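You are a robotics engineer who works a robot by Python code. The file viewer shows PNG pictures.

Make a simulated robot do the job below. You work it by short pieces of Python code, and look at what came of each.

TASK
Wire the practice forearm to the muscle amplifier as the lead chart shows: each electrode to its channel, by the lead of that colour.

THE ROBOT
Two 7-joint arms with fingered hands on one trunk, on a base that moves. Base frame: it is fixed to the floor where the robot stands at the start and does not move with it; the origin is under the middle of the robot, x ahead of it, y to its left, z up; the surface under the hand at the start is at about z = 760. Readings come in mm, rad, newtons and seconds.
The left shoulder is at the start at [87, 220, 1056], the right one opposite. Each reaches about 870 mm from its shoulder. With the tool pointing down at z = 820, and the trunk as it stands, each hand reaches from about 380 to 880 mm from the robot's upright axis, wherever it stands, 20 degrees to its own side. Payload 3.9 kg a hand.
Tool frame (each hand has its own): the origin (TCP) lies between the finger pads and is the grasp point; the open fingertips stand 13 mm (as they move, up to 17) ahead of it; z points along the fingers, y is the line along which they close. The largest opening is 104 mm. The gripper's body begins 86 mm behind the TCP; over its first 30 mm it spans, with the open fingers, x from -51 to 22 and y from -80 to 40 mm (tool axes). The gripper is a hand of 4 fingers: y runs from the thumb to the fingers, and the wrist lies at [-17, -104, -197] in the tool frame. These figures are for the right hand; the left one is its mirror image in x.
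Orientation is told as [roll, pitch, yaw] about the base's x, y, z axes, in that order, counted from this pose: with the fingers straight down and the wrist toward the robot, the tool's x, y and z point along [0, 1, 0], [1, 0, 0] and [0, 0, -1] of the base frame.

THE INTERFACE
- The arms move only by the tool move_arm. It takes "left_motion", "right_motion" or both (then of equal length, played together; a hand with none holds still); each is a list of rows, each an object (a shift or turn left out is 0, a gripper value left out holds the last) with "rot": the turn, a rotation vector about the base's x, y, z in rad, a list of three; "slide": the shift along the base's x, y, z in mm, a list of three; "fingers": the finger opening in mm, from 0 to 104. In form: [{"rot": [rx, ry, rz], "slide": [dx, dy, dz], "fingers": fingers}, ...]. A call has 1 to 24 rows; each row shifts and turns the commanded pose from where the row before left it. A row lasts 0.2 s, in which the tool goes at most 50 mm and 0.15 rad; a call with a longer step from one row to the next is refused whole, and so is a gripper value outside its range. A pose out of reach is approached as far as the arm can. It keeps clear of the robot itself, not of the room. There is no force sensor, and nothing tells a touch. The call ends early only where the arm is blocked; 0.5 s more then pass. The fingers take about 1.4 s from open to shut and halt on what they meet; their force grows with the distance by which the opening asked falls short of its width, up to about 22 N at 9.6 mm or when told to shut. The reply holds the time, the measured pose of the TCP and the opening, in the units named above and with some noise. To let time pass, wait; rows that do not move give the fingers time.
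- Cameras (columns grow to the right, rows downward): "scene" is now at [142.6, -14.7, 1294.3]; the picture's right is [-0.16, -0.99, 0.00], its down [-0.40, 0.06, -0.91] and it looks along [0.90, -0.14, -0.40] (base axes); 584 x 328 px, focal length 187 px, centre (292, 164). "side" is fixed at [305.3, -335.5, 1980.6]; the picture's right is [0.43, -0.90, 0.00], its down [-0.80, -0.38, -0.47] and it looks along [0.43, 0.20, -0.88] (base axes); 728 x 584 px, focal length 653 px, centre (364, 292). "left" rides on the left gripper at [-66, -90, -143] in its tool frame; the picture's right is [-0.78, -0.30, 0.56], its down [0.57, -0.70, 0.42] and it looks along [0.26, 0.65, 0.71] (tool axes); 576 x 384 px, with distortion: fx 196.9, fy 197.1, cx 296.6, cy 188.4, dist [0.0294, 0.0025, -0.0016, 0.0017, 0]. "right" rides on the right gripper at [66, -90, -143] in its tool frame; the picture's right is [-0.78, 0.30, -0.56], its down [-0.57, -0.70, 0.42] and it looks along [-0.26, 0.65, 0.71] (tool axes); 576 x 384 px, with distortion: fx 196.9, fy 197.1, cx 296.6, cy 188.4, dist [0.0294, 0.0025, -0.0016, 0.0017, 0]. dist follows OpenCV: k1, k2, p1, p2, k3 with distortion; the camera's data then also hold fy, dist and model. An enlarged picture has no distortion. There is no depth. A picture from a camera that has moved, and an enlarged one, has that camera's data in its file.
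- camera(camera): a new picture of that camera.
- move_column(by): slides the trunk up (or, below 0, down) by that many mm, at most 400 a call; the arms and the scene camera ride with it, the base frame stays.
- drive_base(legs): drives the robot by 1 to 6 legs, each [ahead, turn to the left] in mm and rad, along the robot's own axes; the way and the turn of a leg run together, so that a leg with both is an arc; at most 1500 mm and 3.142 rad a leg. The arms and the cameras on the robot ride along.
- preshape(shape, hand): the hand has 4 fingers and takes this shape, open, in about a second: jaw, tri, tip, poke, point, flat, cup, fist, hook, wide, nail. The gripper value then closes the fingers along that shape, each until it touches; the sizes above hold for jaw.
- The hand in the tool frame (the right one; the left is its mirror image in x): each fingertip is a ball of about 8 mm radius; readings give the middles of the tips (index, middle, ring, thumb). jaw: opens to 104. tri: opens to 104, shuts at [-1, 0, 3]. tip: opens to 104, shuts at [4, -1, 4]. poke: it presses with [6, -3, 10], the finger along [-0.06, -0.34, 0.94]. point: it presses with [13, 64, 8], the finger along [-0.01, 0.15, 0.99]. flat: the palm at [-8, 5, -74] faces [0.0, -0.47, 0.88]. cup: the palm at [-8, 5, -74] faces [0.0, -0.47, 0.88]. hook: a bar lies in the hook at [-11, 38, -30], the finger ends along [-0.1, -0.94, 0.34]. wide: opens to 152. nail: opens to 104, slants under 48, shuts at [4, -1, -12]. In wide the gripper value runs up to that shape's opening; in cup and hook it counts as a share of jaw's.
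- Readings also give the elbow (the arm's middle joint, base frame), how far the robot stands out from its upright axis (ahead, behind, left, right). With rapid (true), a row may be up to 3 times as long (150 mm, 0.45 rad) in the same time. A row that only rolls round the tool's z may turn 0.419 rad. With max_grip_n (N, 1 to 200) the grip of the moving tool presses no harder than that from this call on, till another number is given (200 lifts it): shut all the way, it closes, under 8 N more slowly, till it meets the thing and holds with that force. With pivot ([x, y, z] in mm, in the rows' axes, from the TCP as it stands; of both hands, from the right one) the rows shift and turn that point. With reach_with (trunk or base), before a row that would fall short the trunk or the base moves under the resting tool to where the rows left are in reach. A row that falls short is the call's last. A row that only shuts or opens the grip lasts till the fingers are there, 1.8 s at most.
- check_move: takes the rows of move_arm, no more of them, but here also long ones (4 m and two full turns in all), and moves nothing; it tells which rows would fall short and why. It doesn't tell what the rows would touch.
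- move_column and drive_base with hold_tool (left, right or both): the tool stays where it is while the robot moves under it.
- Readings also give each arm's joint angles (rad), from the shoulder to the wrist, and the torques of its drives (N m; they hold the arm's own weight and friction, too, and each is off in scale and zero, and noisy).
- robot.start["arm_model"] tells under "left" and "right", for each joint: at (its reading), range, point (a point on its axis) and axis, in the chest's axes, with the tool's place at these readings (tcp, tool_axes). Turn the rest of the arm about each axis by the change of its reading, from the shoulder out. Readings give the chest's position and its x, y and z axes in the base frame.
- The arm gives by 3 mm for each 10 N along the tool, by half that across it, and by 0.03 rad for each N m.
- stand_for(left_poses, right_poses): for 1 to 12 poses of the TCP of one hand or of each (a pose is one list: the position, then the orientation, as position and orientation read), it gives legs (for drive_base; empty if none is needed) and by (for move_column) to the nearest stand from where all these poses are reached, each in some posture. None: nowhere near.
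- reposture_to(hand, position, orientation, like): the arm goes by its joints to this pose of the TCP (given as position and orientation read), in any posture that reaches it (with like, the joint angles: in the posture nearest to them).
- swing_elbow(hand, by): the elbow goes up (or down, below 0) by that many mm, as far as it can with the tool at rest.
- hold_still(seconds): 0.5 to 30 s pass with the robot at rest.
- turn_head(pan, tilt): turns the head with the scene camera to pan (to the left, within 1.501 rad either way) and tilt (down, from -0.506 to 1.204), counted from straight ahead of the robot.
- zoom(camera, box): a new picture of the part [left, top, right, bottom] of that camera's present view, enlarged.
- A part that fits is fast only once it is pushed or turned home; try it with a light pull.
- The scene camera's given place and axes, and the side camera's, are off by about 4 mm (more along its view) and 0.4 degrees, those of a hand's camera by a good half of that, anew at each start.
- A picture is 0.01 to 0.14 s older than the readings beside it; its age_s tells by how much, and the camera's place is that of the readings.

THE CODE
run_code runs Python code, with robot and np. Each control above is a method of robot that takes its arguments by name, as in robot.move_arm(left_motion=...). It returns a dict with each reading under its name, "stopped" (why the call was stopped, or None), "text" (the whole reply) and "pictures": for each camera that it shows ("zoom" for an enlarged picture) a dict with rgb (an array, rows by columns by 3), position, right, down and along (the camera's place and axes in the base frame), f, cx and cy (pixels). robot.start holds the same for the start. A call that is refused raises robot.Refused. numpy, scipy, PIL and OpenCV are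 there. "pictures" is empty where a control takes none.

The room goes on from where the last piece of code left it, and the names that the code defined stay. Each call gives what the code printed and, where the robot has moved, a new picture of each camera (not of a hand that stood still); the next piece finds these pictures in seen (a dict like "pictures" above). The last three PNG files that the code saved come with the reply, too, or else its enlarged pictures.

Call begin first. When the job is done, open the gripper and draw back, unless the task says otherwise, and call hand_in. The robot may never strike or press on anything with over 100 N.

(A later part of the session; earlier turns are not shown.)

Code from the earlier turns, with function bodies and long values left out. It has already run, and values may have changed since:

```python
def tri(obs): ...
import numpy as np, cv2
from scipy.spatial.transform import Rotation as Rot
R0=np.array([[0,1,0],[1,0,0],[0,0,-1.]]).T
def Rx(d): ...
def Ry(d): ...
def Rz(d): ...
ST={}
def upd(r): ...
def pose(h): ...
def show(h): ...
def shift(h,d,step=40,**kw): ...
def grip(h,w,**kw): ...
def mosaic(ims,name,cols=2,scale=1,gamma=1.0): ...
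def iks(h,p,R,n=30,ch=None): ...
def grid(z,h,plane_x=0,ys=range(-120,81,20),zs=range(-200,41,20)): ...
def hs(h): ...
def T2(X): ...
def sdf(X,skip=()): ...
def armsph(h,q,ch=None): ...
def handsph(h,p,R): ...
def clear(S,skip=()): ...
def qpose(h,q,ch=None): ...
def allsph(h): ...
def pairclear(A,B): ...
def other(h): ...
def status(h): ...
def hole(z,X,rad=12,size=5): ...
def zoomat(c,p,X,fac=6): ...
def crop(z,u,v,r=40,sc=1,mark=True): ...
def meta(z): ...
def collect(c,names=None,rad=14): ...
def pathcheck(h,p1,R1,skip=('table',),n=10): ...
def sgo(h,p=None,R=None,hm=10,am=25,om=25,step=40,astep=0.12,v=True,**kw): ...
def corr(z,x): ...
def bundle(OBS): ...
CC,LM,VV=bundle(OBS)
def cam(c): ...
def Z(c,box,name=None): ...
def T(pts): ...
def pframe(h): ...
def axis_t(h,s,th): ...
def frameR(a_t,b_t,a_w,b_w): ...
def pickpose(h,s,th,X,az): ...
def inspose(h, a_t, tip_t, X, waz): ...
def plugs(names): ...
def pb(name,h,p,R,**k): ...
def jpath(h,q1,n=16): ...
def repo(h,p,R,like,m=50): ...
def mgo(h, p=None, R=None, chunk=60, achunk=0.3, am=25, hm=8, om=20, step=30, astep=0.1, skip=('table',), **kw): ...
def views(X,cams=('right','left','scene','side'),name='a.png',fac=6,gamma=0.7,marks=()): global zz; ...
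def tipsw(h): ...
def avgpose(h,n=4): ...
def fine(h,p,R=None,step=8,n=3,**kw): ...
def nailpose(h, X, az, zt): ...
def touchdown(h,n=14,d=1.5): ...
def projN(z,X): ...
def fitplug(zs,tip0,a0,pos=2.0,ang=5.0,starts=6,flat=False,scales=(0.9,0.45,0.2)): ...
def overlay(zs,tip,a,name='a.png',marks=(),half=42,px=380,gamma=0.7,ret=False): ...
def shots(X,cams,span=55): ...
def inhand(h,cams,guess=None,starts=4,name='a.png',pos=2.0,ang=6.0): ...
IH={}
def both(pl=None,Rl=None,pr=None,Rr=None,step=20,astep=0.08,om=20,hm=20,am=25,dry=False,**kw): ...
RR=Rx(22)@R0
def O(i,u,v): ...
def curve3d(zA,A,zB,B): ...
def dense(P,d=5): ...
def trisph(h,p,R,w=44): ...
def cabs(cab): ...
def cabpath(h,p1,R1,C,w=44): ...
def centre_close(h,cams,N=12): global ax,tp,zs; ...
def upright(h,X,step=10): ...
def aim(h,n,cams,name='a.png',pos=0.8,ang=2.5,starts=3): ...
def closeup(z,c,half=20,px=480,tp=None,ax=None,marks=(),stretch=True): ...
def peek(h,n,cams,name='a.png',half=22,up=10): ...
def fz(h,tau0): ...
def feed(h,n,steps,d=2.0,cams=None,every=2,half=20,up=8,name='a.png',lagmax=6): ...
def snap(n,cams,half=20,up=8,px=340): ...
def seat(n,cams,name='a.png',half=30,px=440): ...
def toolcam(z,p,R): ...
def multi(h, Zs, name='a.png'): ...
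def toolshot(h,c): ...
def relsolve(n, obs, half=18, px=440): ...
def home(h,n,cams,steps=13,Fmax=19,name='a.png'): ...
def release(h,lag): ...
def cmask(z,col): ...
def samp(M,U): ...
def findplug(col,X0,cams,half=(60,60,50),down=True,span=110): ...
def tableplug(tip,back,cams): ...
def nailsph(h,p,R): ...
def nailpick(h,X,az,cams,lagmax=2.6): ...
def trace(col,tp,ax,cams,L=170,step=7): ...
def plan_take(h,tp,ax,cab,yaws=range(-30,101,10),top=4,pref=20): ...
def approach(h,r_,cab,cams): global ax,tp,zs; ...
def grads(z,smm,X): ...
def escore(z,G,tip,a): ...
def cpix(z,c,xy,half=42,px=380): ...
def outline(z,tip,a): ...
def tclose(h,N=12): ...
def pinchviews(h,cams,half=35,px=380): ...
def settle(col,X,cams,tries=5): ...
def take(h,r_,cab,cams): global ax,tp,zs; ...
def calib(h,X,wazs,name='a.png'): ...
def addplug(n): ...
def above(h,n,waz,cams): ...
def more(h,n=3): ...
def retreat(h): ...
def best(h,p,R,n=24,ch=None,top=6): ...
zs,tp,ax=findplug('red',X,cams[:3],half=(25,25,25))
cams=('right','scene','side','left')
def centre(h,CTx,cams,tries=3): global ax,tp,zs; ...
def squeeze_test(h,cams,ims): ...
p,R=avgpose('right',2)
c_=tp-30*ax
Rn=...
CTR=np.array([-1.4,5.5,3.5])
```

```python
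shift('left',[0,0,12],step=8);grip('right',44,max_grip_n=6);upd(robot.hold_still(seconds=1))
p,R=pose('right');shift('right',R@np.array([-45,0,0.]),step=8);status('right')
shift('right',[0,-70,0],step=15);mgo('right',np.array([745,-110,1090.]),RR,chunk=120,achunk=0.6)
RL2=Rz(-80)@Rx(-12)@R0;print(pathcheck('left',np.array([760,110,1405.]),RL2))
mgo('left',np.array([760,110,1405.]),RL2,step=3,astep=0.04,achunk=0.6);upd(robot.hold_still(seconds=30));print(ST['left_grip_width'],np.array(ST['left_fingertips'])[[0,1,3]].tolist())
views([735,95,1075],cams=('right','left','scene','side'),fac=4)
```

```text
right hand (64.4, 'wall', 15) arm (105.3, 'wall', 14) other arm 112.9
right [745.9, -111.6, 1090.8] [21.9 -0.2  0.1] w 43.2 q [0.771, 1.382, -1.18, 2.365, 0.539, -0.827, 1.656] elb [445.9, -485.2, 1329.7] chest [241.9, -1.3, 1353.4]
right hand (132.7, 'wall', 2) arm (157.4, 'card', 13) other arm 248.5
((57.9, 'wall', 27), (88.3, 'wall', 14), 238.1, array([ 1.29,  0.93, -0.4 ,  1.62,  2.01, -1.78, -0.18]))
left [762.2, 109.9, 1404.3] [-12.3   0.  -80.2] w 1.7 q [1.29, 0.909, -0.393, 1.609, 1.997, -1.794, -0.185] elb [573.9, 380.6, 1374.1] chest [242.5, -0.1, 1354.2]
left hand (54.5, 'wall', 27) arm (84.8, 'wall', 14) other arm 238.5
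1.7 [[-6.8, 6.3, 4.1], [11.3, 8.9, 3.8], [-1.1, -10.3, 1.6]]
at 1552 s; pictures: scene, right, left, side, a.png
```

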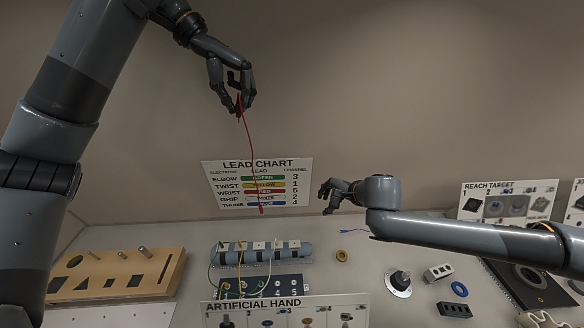

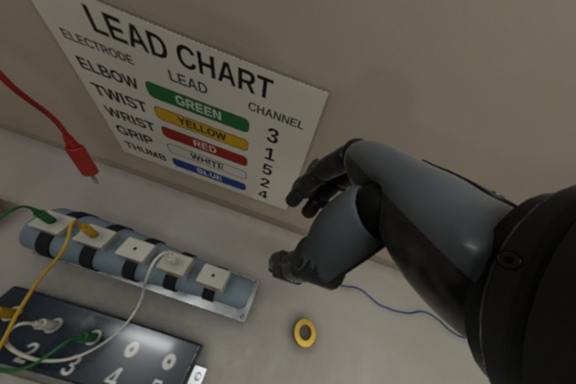

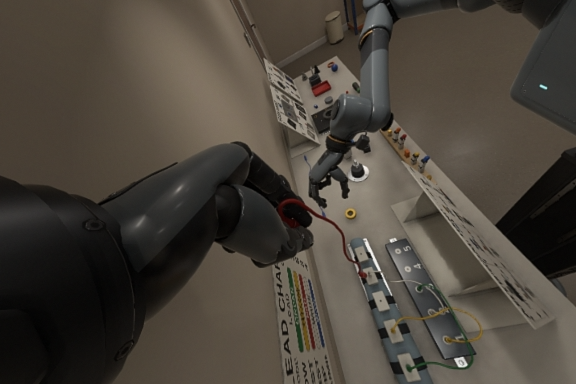

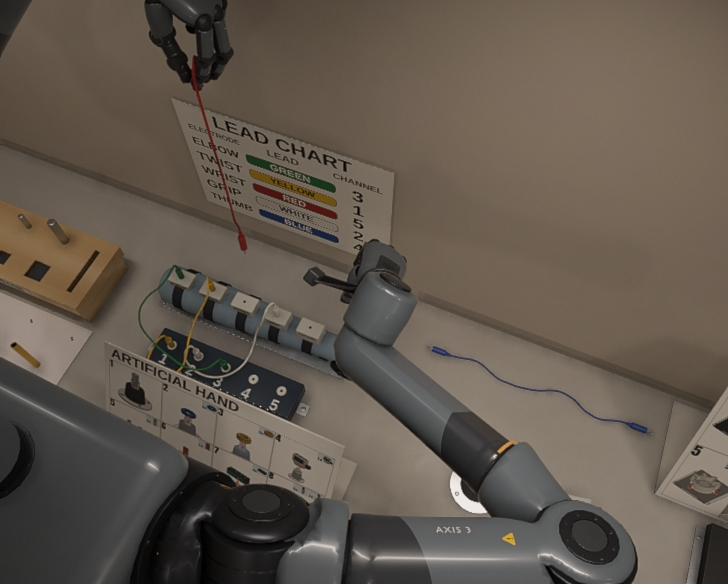

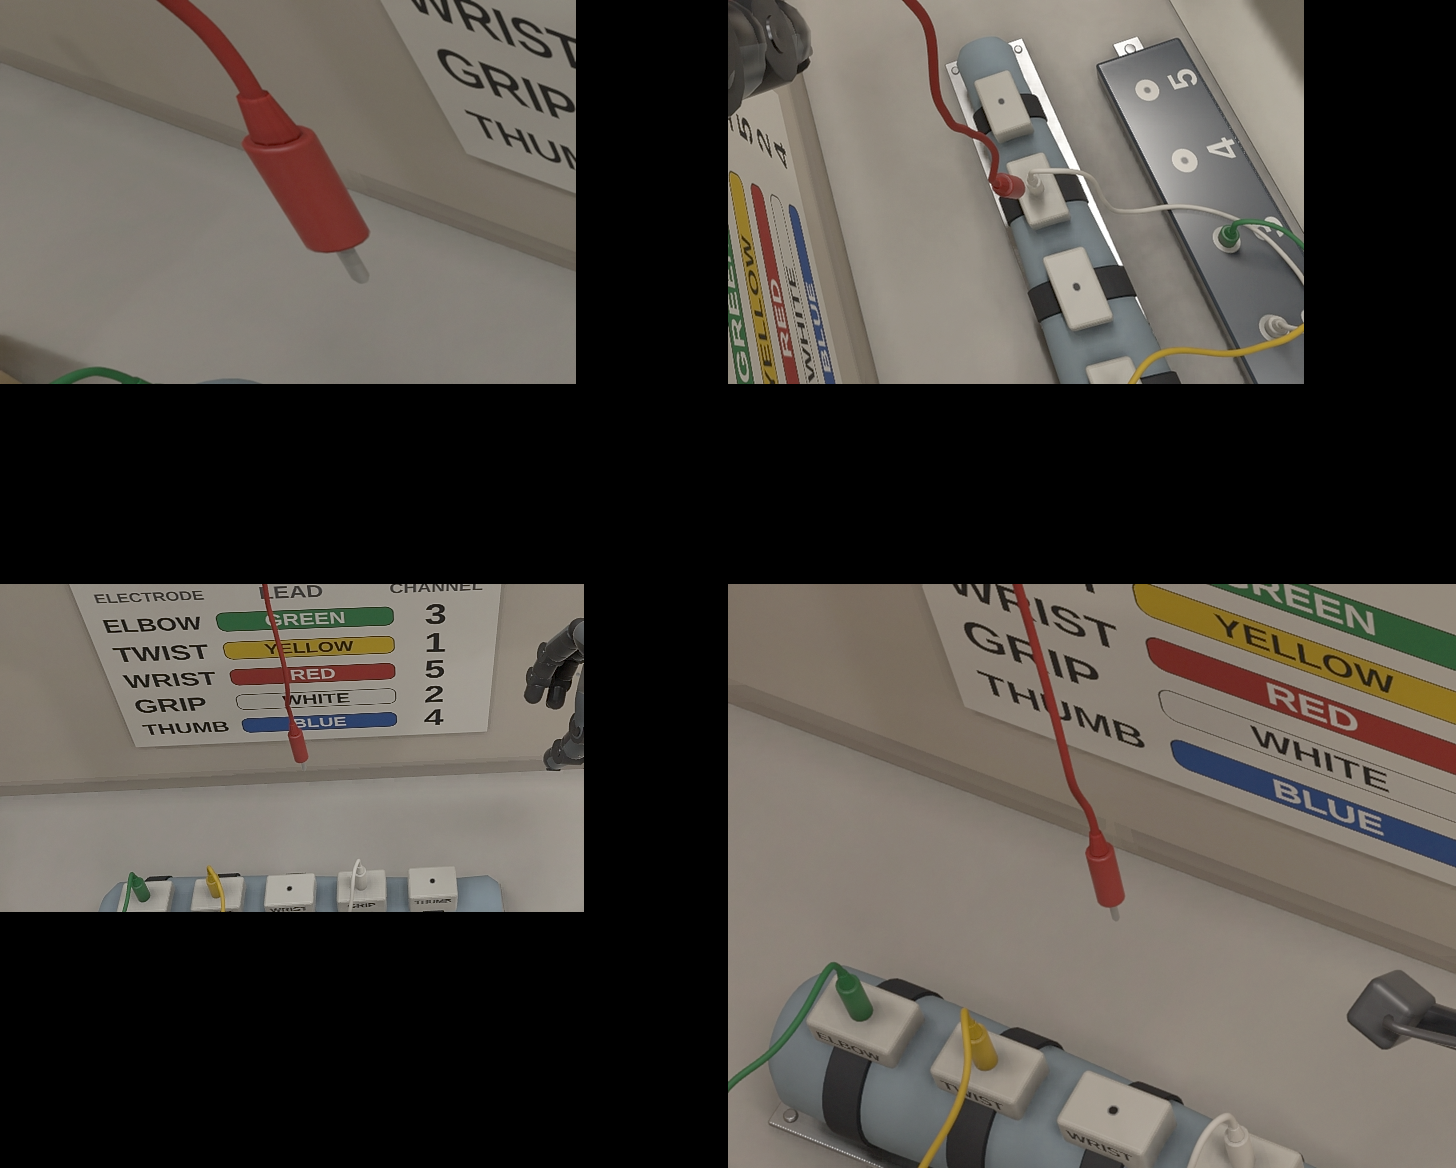

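```python
X,e=tri([O(0,307,192),O(3,1105,877),O(2,298,747)]);print(X,e)
settle('red',X,('side',))
zs,tp,ax=findplug('red',X,cams[:3],half=(25,25,25));cab=trace('red',tp,ax,cams[:3]);PT=plan_take('right',tp,ax,cab,pref=65,top=8)
```

```text
[ 737.23   90.41 1074.7 ] [1.01, 0.23, 0.83]
swing [0.02 0.01]
found red [ 733.99   88.05 1047.22] [-0.16 -0.1  -0.98] 53.7 [77, 75, 91]
score 6.7 cable 8.7 yaw 80 tx -8 ty -5 env 75 other 118 [16.11  2.51 80.36] [ 0.95 -0.17 -0.28] True
score 6.5 cable 10.6 yaw 90 tx -8 ty -5 env 54 other 124 [17.27  1.   90.16] [ 0.95 -0.   -0.3 ] True
score 6.1 cable 14.5 yaw 60 tx -15 ty -5 env 89 other 123 [20.07  4.95 60.44] [ 0.8  -0.49 -0.34] True
score 6.1 cable 14.5 yaw 70 tx -15 ty -5 env 77 other 128 [21.69  3.91 70.46] [ 0.87 -0.33 -0.37] True
score 5.9 cable 12.8 yaw 50 tx -15 ty -5 env 92 other 119 [18.27  5.68 50.32] [ 0.71 -0.63 -0.31] True
score 5.7 cable 9.7 yaw 40 tx -15 ty -5 env 98 other 115 [16.37  6.09 40.15] [ 0.6  -0.75 -0.28] True
score 4.7 cable 14.6 yaw 30 tx -22 ty -5 env 101 other 128 [21.41  6.36 29.94] [ 0.43 -0.83 -0.36] True
score 4.5 cable 13.7 yaw 20 tx -22 ty -5 env 110 other 126 [19.48  6.08 19.73] [ 0.29 -0.9  -0.33] True
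at 1554 s; pictures: scene, side, b.png
```

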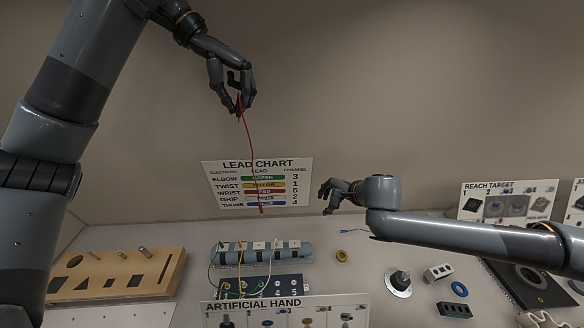

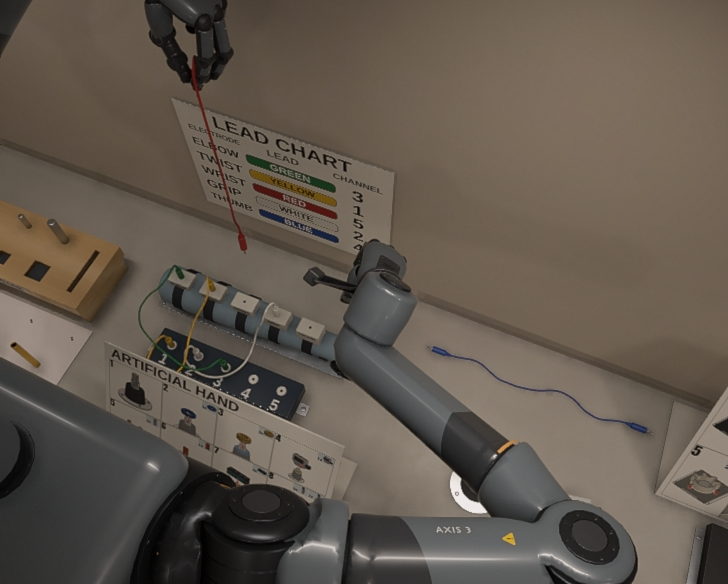

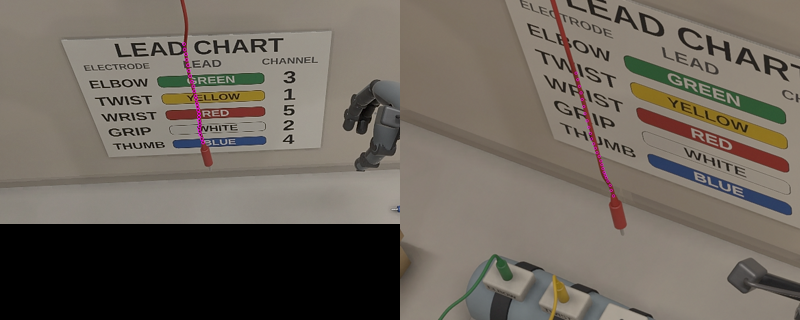

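```python
if approach('right',PT[0],cab,cams) and centre('right',np.array([-1.4,3,3.5]),cams):
    ims=overlay(zs,tp,ax,marks=tipsw('right')[[0,1,3]],ret=True);tclose('right');squeeze_test('right',cams,ims)
```

```text
cable clearance on the way 58.6
NOT MOVED right (5.2, 'wall', 27) (28.7, 'wall', 14) 113.2 every row is in reach
at 1554 s; pictures: scene, side
```

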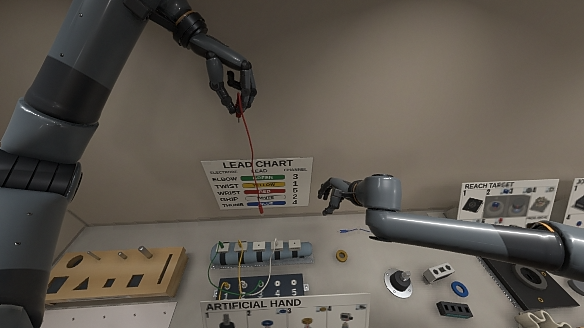

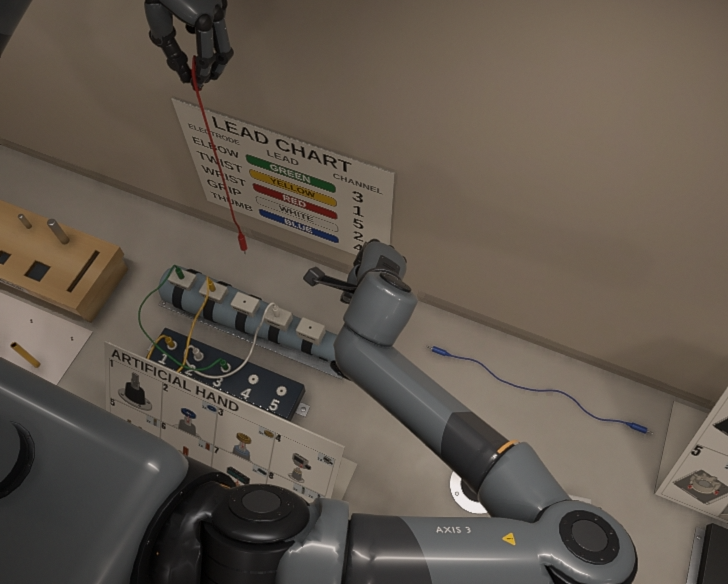

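```python
shift('left',[-25,0,0],step=1.5);upd(robot.hold_still(seconds=20));X=X+[-25,0,0];settle('red',X,('side',))
zs,tp,ax=findplug('red',X,cams[:3],half=(20,20,20));cab=trace('red',tp,ax,cams[:3]);PT=plan_take('right',tp,ax,cab,pref=70,top=3)
if approach('right',PT[0],cab,cams) and centre('right',np.array([-1.4,3,3.5]),cams):
    ims=overlay(zs,tp,ax,marks=tipsw('right')[[0,1,3]],ret=True);tclose('right');squeeze_test('right',cams,ims)
```

```text
swing [0. 0.]
found red [ 708.46   87.54 1047.21] [-0.16 -0.1  -0.98] 52.7 [77, 88, 92]
score 7.0 cable 8.0 yaw 70 tx -8 ty -5 env 121 other 113 [14.74  3.81 70.45] [ 0.91 -0.34 -0.25] True
score 6.8 cable 10.3 yaw 80 tx -8 ty -5 env 101 other 118 [16.15  2.51 80.36] [ 0.94 -0.17 -0.28] True
score 6.6 cable 12.4 yaw 90 tx -8 ty -5 env 79 other 124 [17.31  1.01 90.16] [ 0.95 -0.   -0.3 ] True
cable clearance on the way 64.2
right [779.5, 65.4, 1060.4] [14.7  3.8 70.2] w 43.2 q [1.265, 0.681, -1.302, 1.611, 1.71, -0.89, -0.086] elb [600.1, -320.0, 1316.2] chest [241.4, -1.0, 1352.2]
right hand (55.3, 'wall', 15) arm (85.9, 'wall', 14) other arm 122.4
[ 707.72   88.11 1049.11] [-0.16 -0.1  -0.98] [63, 81, 74, 25]
[ 707.69   87.77 1049.2 ] [-0.16 -0.1  -0.98] [62, 88, 75, 32] pinch point off [-0.33  0.47  0.22] [-0.14 -0.09  0.99]
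right [711.2, 89.5, 1082.8] [14.7  3.8 70.2] w 43.2 q [1.309, 0.763, -1.353, 1.902, 1.574, -0.831, 0.204] elb [594.0, -339.7, 1332.7] chest [241.1, -0.2, 1348.2]
off [-0.09 -0.99  0.36] [-0.14 -0.08  0.99] [62, 86, 77, 32]
right 3.0 [[7.5, 7.1, 4.0], [-11.1, 8.6, 3.5], [0.5, -10.2, 2.0]]
2.6 [[6.8, 6.2, 3.7], [-11.1, 8.6, 3.5], [0.3, -9.6, 1.9]]
2.6 [[6.8, 6.2, 3.7], [-11.1, 8.6, 3.5], [0.3, -9.6, 1.9]]
at 1600 s; pictures: scene, right, left, side, b.png, a.png
```

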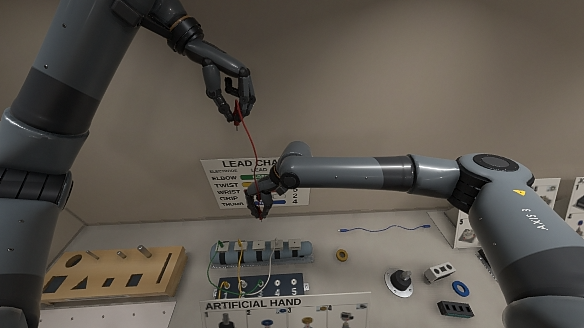

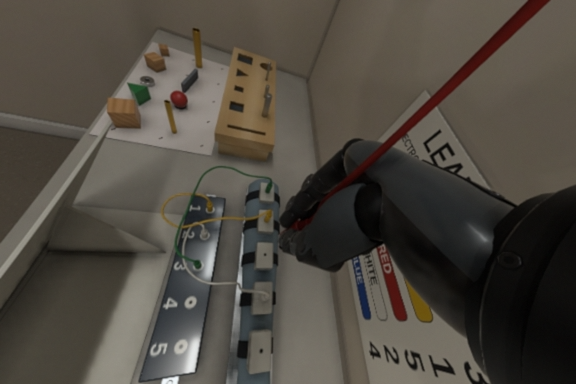

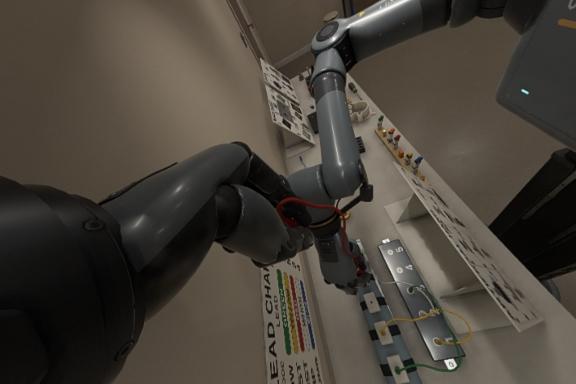

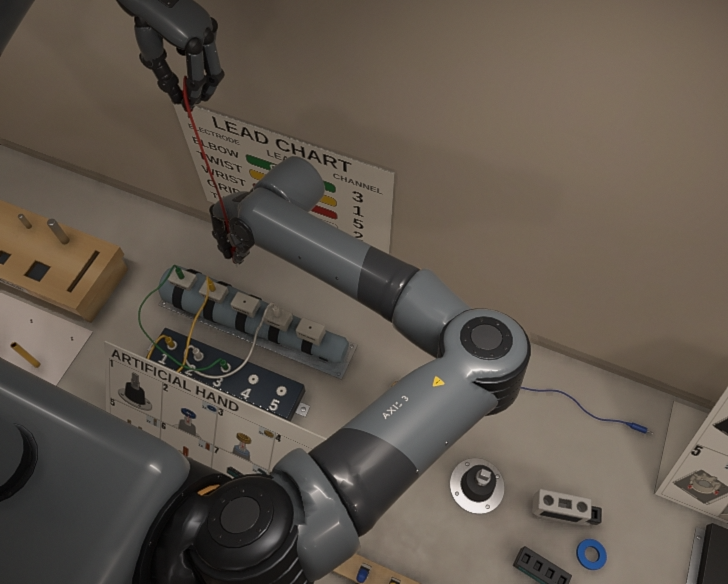

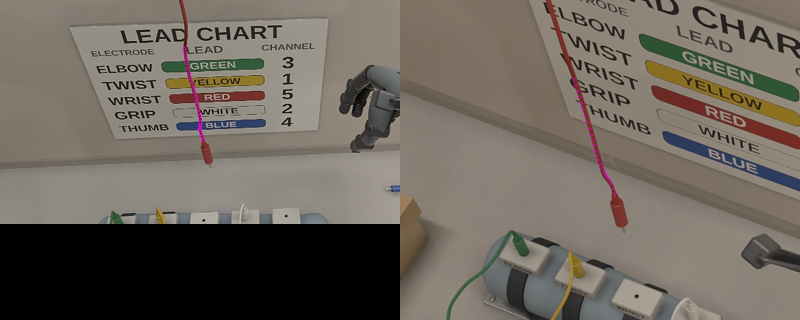

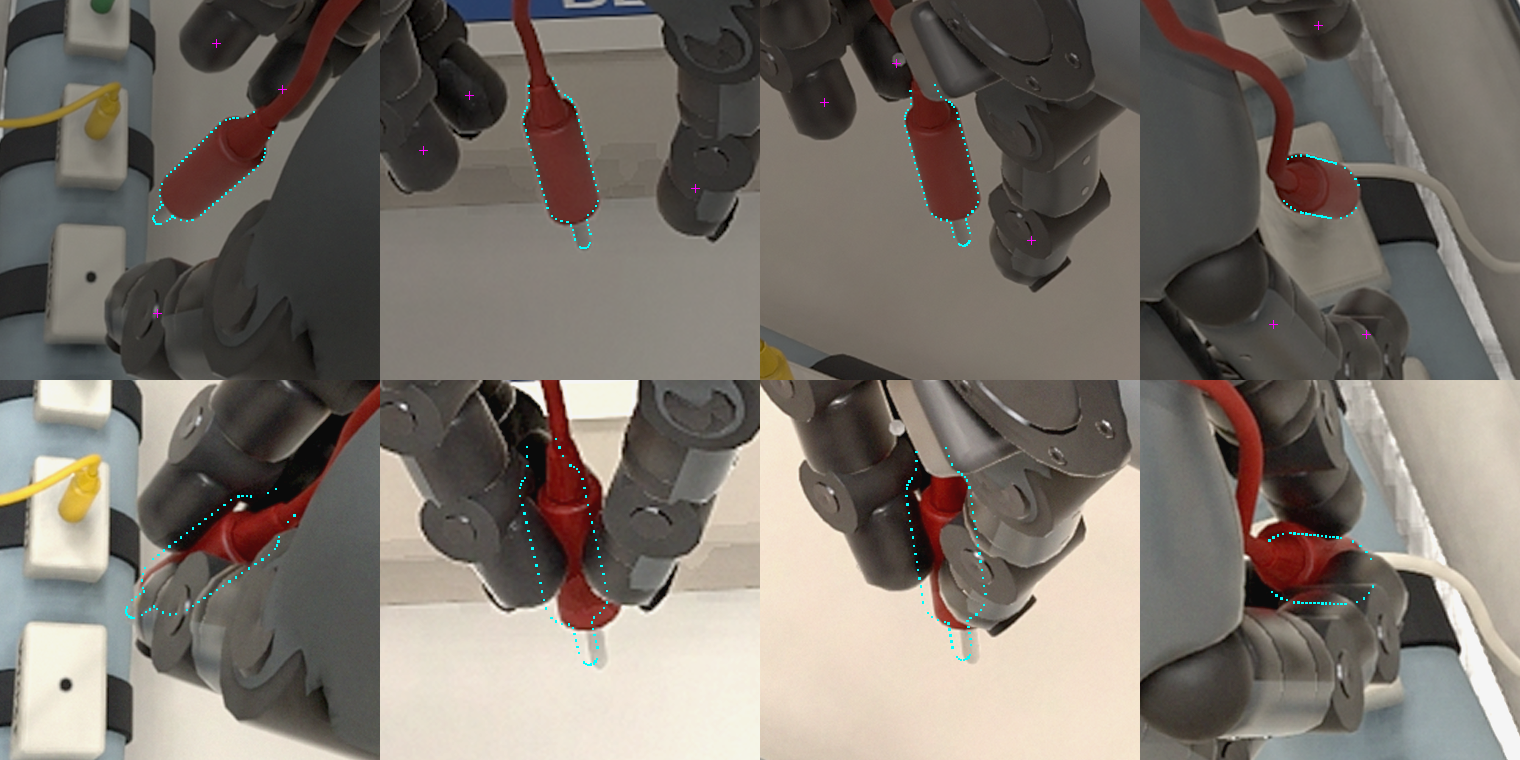

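```python
t,a=IH['left'];Xc=LM['wrist']+[10,0,125]
RC=Rz(75)@Ry(-26)@R0
print(both(np.array([740,165,1260.]),Rz(-76)@Rx(-6)@R0,np.array([750,-50,1080.]),Rz(72)@Ry(-12)@R0,step=14,astep=0.07))
print(both(*inspose('left',a,t,Xc+[0,0,20],100),np.array([790,-65,1020.]),RC,step=14,astep=0.07))
upd(robot.turn_head(pan=0.0,tilt=1.0));print(ST['left_grip_width'],ST['right_grip_width'])
calib('left',Xc,[150,125,100])
```

```text
left [740.2, 165.2, 1260.9] [ -6.3   0.1 -76. ] w 1.7 q [0.785, 1.114, -0.286, 2.0, 1.873, -1.546, -0.318] elb [491.3, 453.8, 1297.0] chest [240.3, -0.2, 1349.4]
right [749.6, -51.7, 1080.2] [  0.3 -11.8  72.1] w 3.0 q [1.058, 1.239, -1.269, 2.138, 1.578, -0.513, -0.248] elb [500.9, -453.3, 1338.5] chest [240.3, -0.2, 1349.4]
clear (83.9, 'wall', 27, 'left') (114.8, 'wall', 14, 'left') 109.4
True
left [736.9, 121.2, 1035.9] [ -6.2  -7.1 -63.9] w 1.7 q [0.342, 0.979, -0.52, 2.094, 1.372, -1.021, -0.33] elb [421.7, 447.4, 1196.8] chest [240.5, 0.3, 1348.7]
right [790.6, -63.9, 1020.7] [  0.1 -25.8  74.5] w 3.0 q [0.749, 1.07, -0.993, 1.81, 2.096, -0.543, -1.026] elb [493.0, -443.4, 1260.4] chest [240.5, 0.3, 1348.7]
clear (84.2, 'wall', 15, 'right') (131.4, 'wall', 14, 'right') 122.9
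True
1.7 3.0
left [734.9, 118.9, 1016.6] [ -6.2  -7.  -13.8] w 1.8 q [0.058, 0.702, -0.602, 2.251, 0.222, -1.129, 0.717] elb [354.5, 394.8, 1118.0] chest [240.4, -0.1, 1348.7]
left hand (115.4, 'pluggrip', 0) arm (63.0, 'card', 9) other arm 131.0
left [735.0, 119.2, 1018.1] [ -6.4  -6.8 -39. ] w 1.8 q [0.171, 0.916, -0.565, 2.215, 0.789, -0.934, 0.258] elb [379.6, 439.2, 1167.3] chest [240.7, 0.3, 1348.7]
left hand (115.1, 'pluggrip', 0) arm (108.5, 'card', 10) other arm 122.6
left [735.0, 119.8, 1016.8] [ -6.4  -7.2 -63.6] w 1.8 q [0.342, 0.993, -0.574, 2.075, 1.367, -0.96, -0.344] elb [418.5, 449.0, 1200.6] chest [240.7, 0.2, 1348.7]
left hand (113.0, 'wall', 15) arm (154.3, 'card', 9) other arm 121.6
left tool tip [ 2.56 -1.72 33.39] axis [0.011, -0.113, 0.994] res [(0.5, -0.2, 67), (0.4, -0.0, 53), (0.2, 0.4, 41)]
left tool tip [ 2.29 -1.56 33.37] axis [-0.0, -0.106, 0.994] res [(0.5, 0.0, 67), (0.4, -0.2, 53), (0.1, 0.1, 41)]
1.8 [[-6.9, 4.7, 3.3], [11.3, 8.9, 3.8], [-1.1, -10.3, 1.6]]
at 1615 s; pictures: scene, right, left, side, a.png
```

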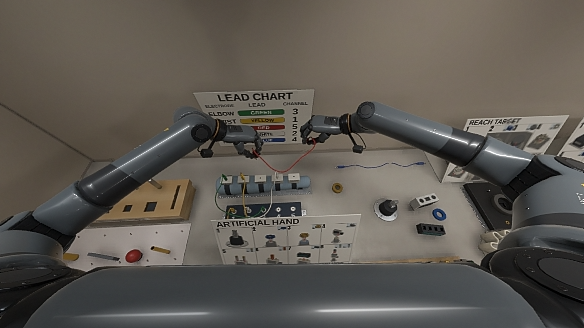

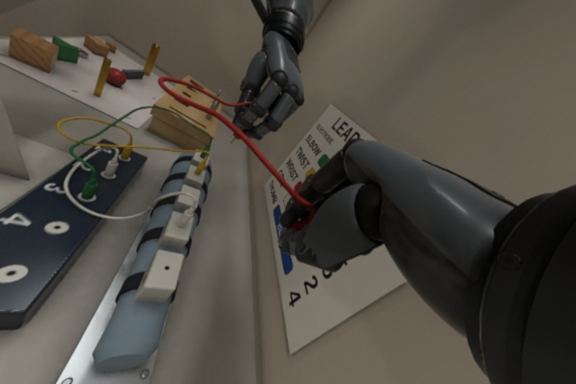

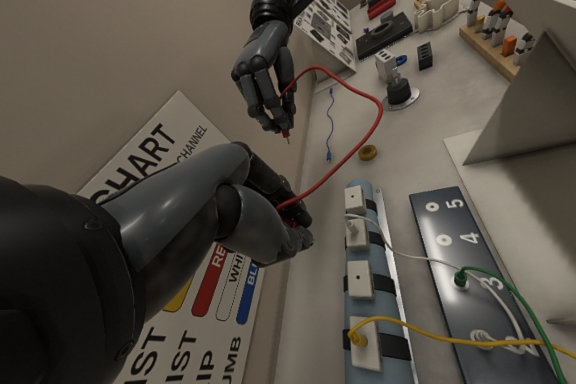

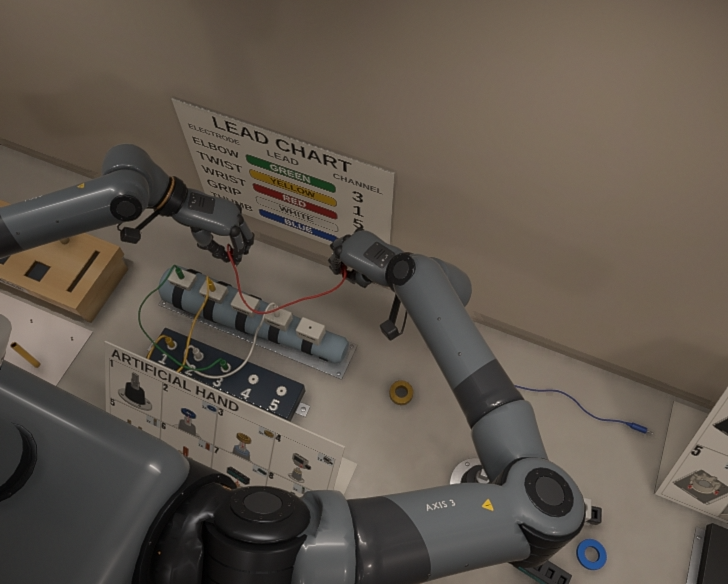

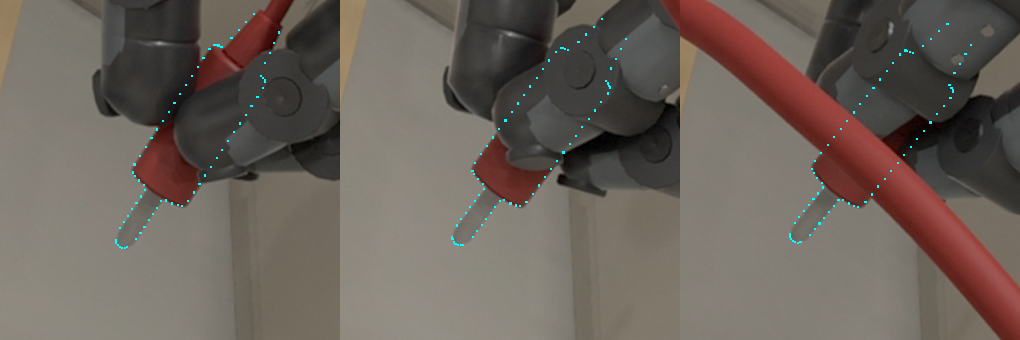

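```python
h='left';n='wrist';t,a=IH[h]
for waz in (70,85,100,115,130,145):
    p_,R_=inspose(h,a,t,LM[n]-[0,0,16],waz)
    print(waz,clear(trisph(h,p_,R_,3),('amp','table','electrodes','arm')),clear(trisph(h,p_,R_,30),('amp','table','electrodes','arm')),pathcheck(h,p_,R_,skip=('table','electrodes','arm'))[1:3])
```

```text
70 (16.2, 'plugtwist', 19) (9.3, 'plugtwist', 19) ((100.2, 'wall', 14), 122.2)
85 (15.8, 'plugtwist', 19) (8.7, 'plugtwist', 19) ((93.9, 'card', 9), 122.0)
100 (18.5, 'plugtwist', 19) (12.2, 'plugtwist', 19) ((71.2, 'card', 10), 121.7)
115 (25.2, 'plugtwist', 19) (21.2, 'plugtwist', 19) ((36.3, 'card', 10), 121.5)
130 (32.9, 'plugtwist', 12) (25.6, 'pluggrip', 2) ((-1.5, 'card', 10), 121.3)
145 (28.4, 'plugtwist', 12) (28.4, 'plugtwist', 12) ((-26.9, 'card', 10), 121.1)
at 1615 s; pictures: none, as the robot has not moved
```

```python
mgo('right',np.array([815,-50,1025.]),Rz(80)@Ry(-26)@R0)
cams=('right','scene','side','left');above(h,n,110,cams)
```

```text
right [814.2, -50.2, 1025.2] [ -0.3 -26.5  80.4] w 3.1 q [0.791, 0.939, -0.935, 1.632, 2.14, -0.714, -1.138] elb [516.2, -415.6, 1243.9] chest [241.7, -0.3, 1347.2]
right hand (58.0, 'wall', 15) arm (89.5, 'wall', 14) other arm 119.5
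seated clearance (22.6, 'plugtwist', 19) (22.6, 'plugtwist', 19)
left [724.1, 120.9, 961.6] [ -0.2  -6.1 -63.9] w 1.3 q [0.258, 0.956, -0.674, 2.073, 1.121, -0.845, -0.34] elb [399.8, 444.2, 1182.3] chest [241.9, 0.0, 1347.3]
left hand (65.6, 'pluggrip', 0) arm (101.5, 'card', 10) other arm 128.8
left [724.0, 120.4, 912.6] [ -0.2  -6.1 -63.4] w 1.3 q [0.239, 0.895, -0.733, 1.965, 1.084, -0.771, -0.405] elb [400.1, 433.1, 1165.2] chest [240.9, 0.1, 1348.8]
left hand (33.3, 'pluggrip', 1) arm (69.9, 'card', 10) other arm 135.4
left hand (27.0, 'electrodes', 16) arm (60.9, 'card', 10) other arm 141.3
predicted tip - hole [0.25 0.65 7.33] tilt [ 0.33 -0.06] 1.9 [[-6.9, 5.0, 3.4], [11.2, 8.1, 4.1], [-0.2, -10.7, 2.7]]
at 1623 s; pictures: scene, right, left, side, a.png
```

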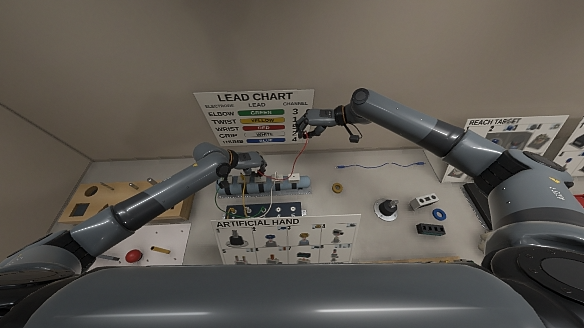

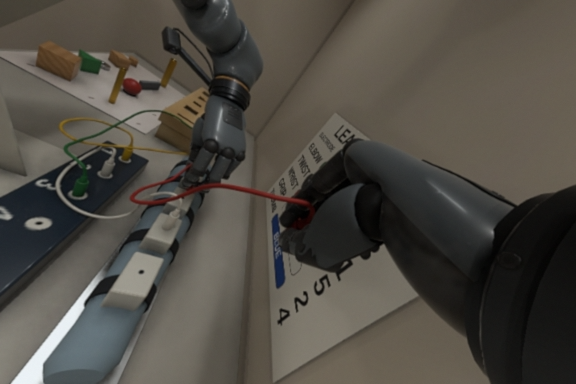

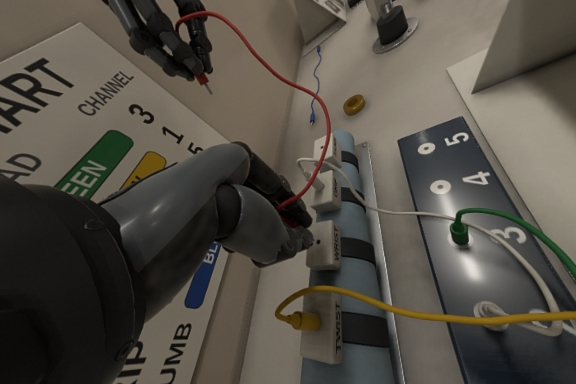

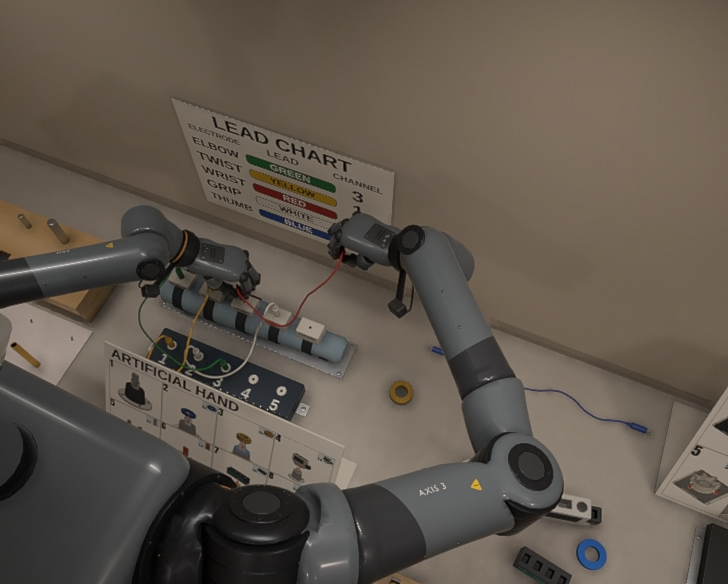

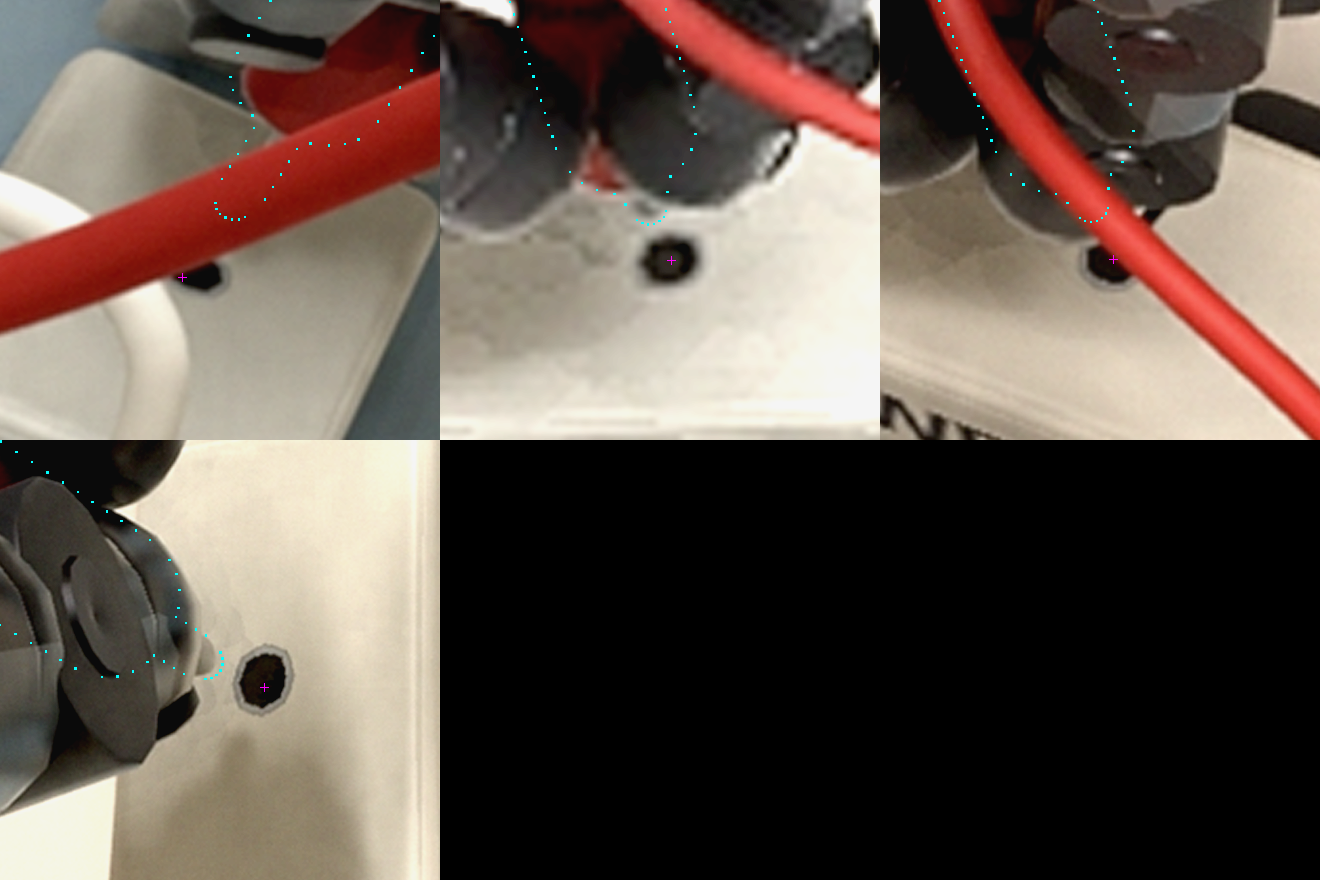

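```python
mgo('right',np.array([815,-50,1025.]),Rz(82)@Ry(-17)@R0);peek(h,n,cams,half=18,up=7)
```

```text
right [815.4, -49.2, 1024.9] [  0.1 -17.   82. ] w 3.8 q [0.942, 0.953, -1.087, 1.651, 2.018, -0.728, -0.956] elb [535.6, -408.0, 1276.0] chest [240.6, 0.3, 1349.1]
right hand (52.9, 'wall', 15) arm (84.2, 'wall', 14) other arm 138.0
predicted tip - hole [0.3  0.7  7.35] tilt [ 0.33 -0.06] 1.9 [[-6.9, 5.0, 3.4], [11.2, 8.1, 4.1], [-0.2, -10.7, 2.7]]
at 1625 s; pictures: scene, right, side, a.png
```

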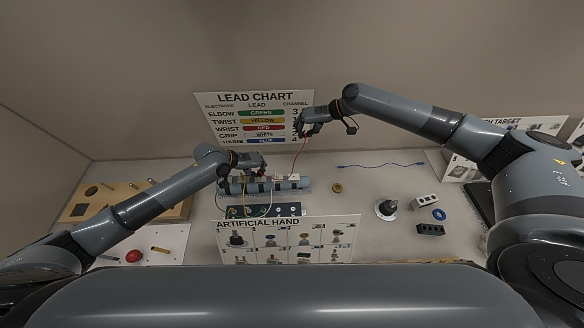

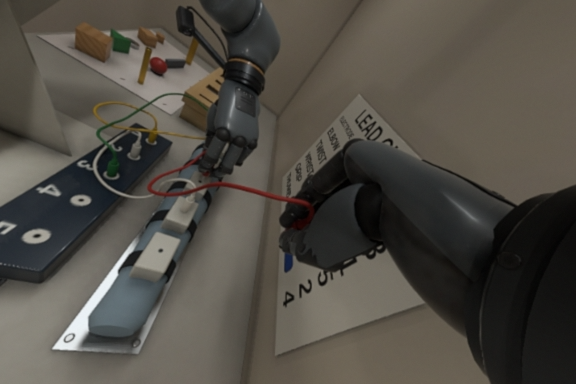

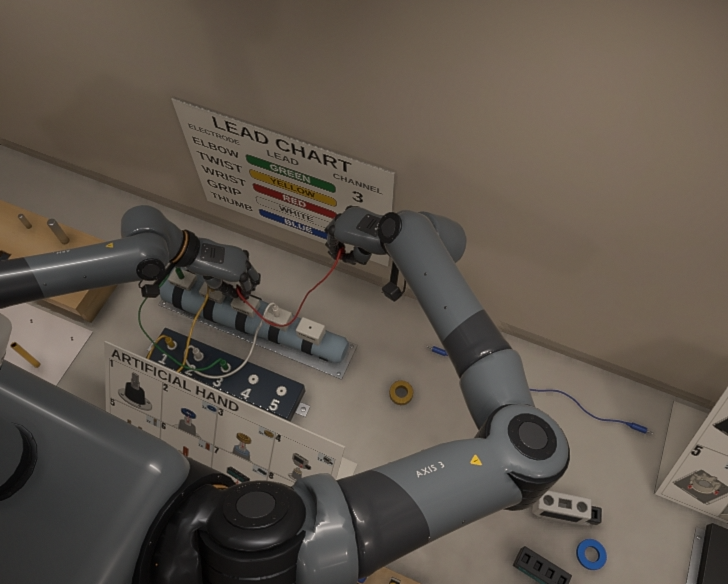

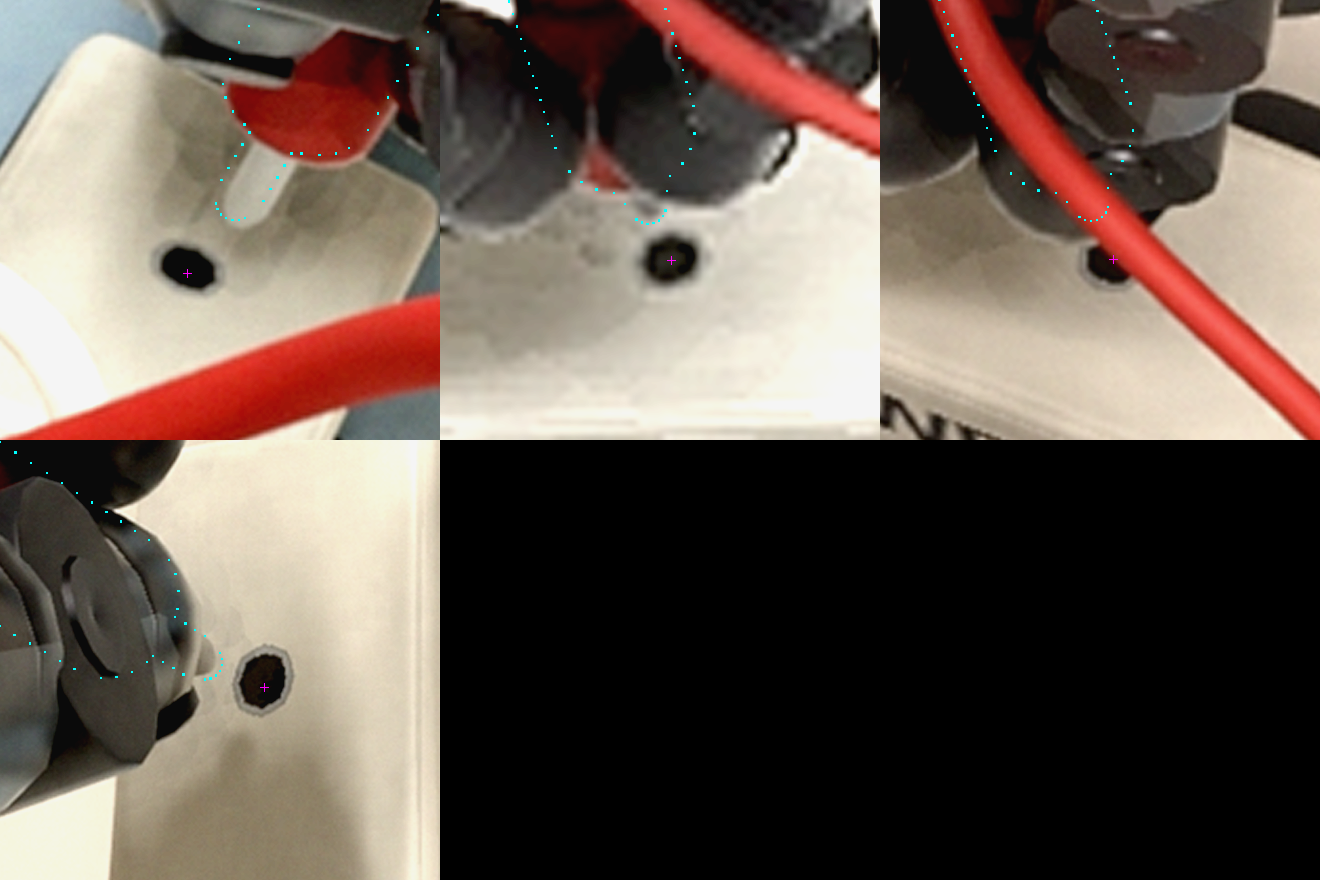

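```python
d=relsolve(n,{'right':((245,206),(188,268)),'left':((194,215),(263,240))});print(d)
shift(h,[-0.85*d[0],-0.85*d[1],-(d[2]-1.5)],step=2);peek(h,n,cams,half=18,up=7)
```

```text
tip - hole [1.28 0.61 6.89] res px [ 1. -0.  1. -0.]
[1.28 0.61 6.89]
predicted tip - hole [-1.35  0.2   1.43] tilt [ 0.33 -0.06] 1.5 [[-6.8, 6.4, 3.9], [11.0, 8.4, 3.9], [-0.7, -10.2, 2.6]]
at 1628 s; pictures: scene, left, side, a.png
```

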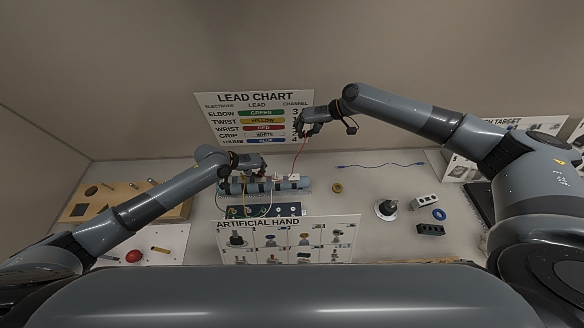

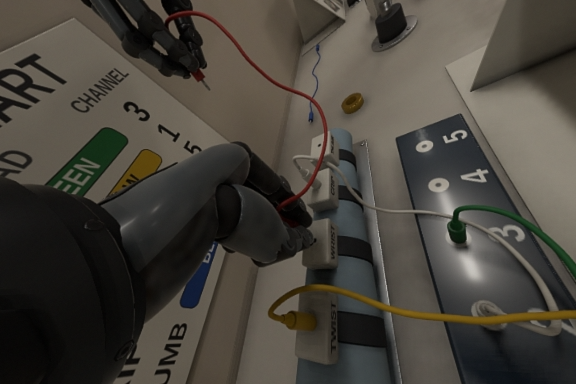

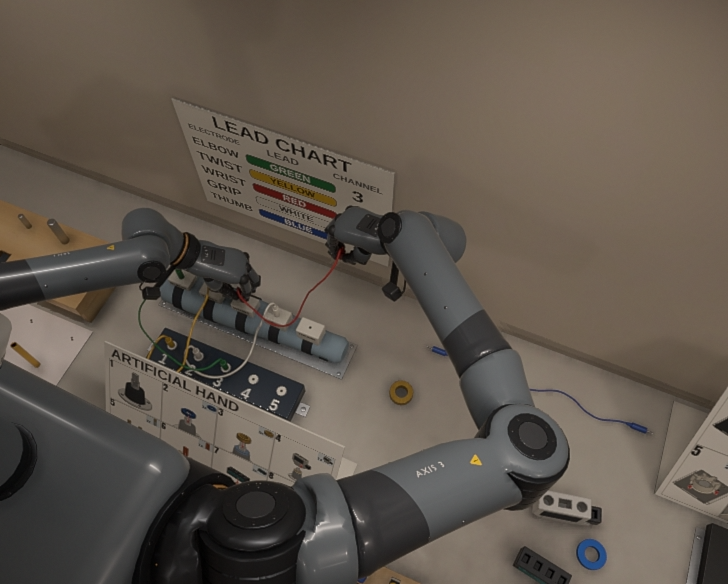

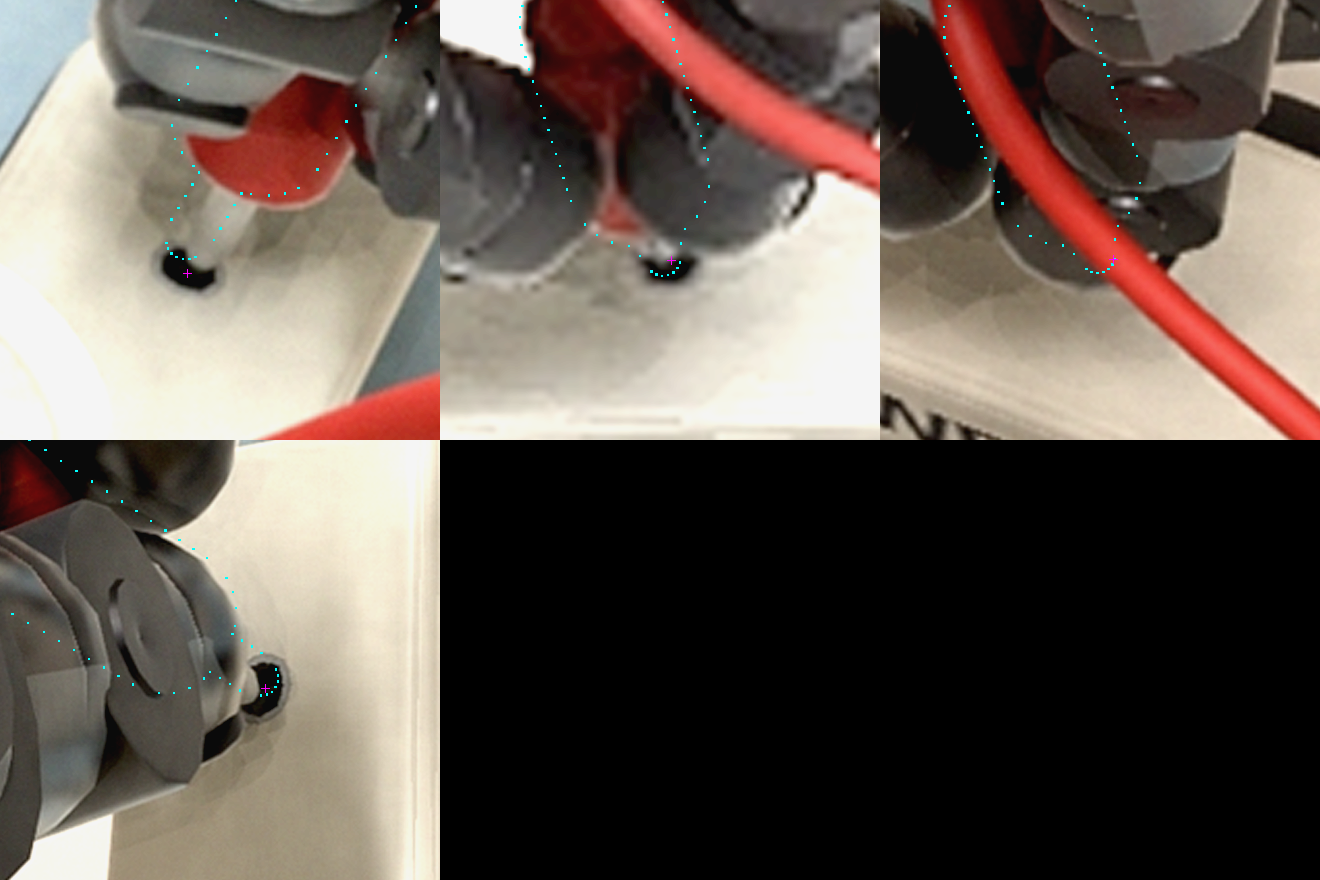

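```python
d=relsolve(n,{'right':((210,247),(188,269)),'left':((238,246),(263,246))});print(d)
shift(h,[-0.8*d[0],-0.8*d[1],0],step=2)
feed(h,n,4,cams=('right','scene','left'),lagmax=3)
```

```text
tip - hole [0.6  0.8  0.99] res px [ 1. -0.  1. -0.]
[0.6  0.8  0.99]
cmd 2.0 lag 2.0 [722.7 120.1 891.6] F [-1.7  0.4  0.6] 0.7 [[-6.8, 6.4, 3.9], [11.0, 8.4, 3.9], [-1.1, -9.9, 2.7]]
cmd 4.0 lag 1.0 [721.9 121.3 888.6] F [-1.3  0.1  2.5] 0.7 [[-6.8, 6.4, 3.9], [11.0, 8.4, 3.9], [-1.1, -9.9, 2.7]]
cmd 6.0 lag 1.3 [721.4 121.2 886.9] F [-1.2  0.1  4.8] 0.7 [[-6.8, 6.4, 3.9], [11.0, 8.4, 3.9], [-1.1, -9.9, 2.7]]
cmd 8.0 lag 2.0 [723.2 121.5 885.6] F [-0.5 -0.3  5.2] 0.8 [[-6.8, 6.4, 3.9], [11.0, 8.4, 3.9], [-1.5, -9.0, 3.7]]
at 1631 s; pictures: scene, left, side, a.png
```

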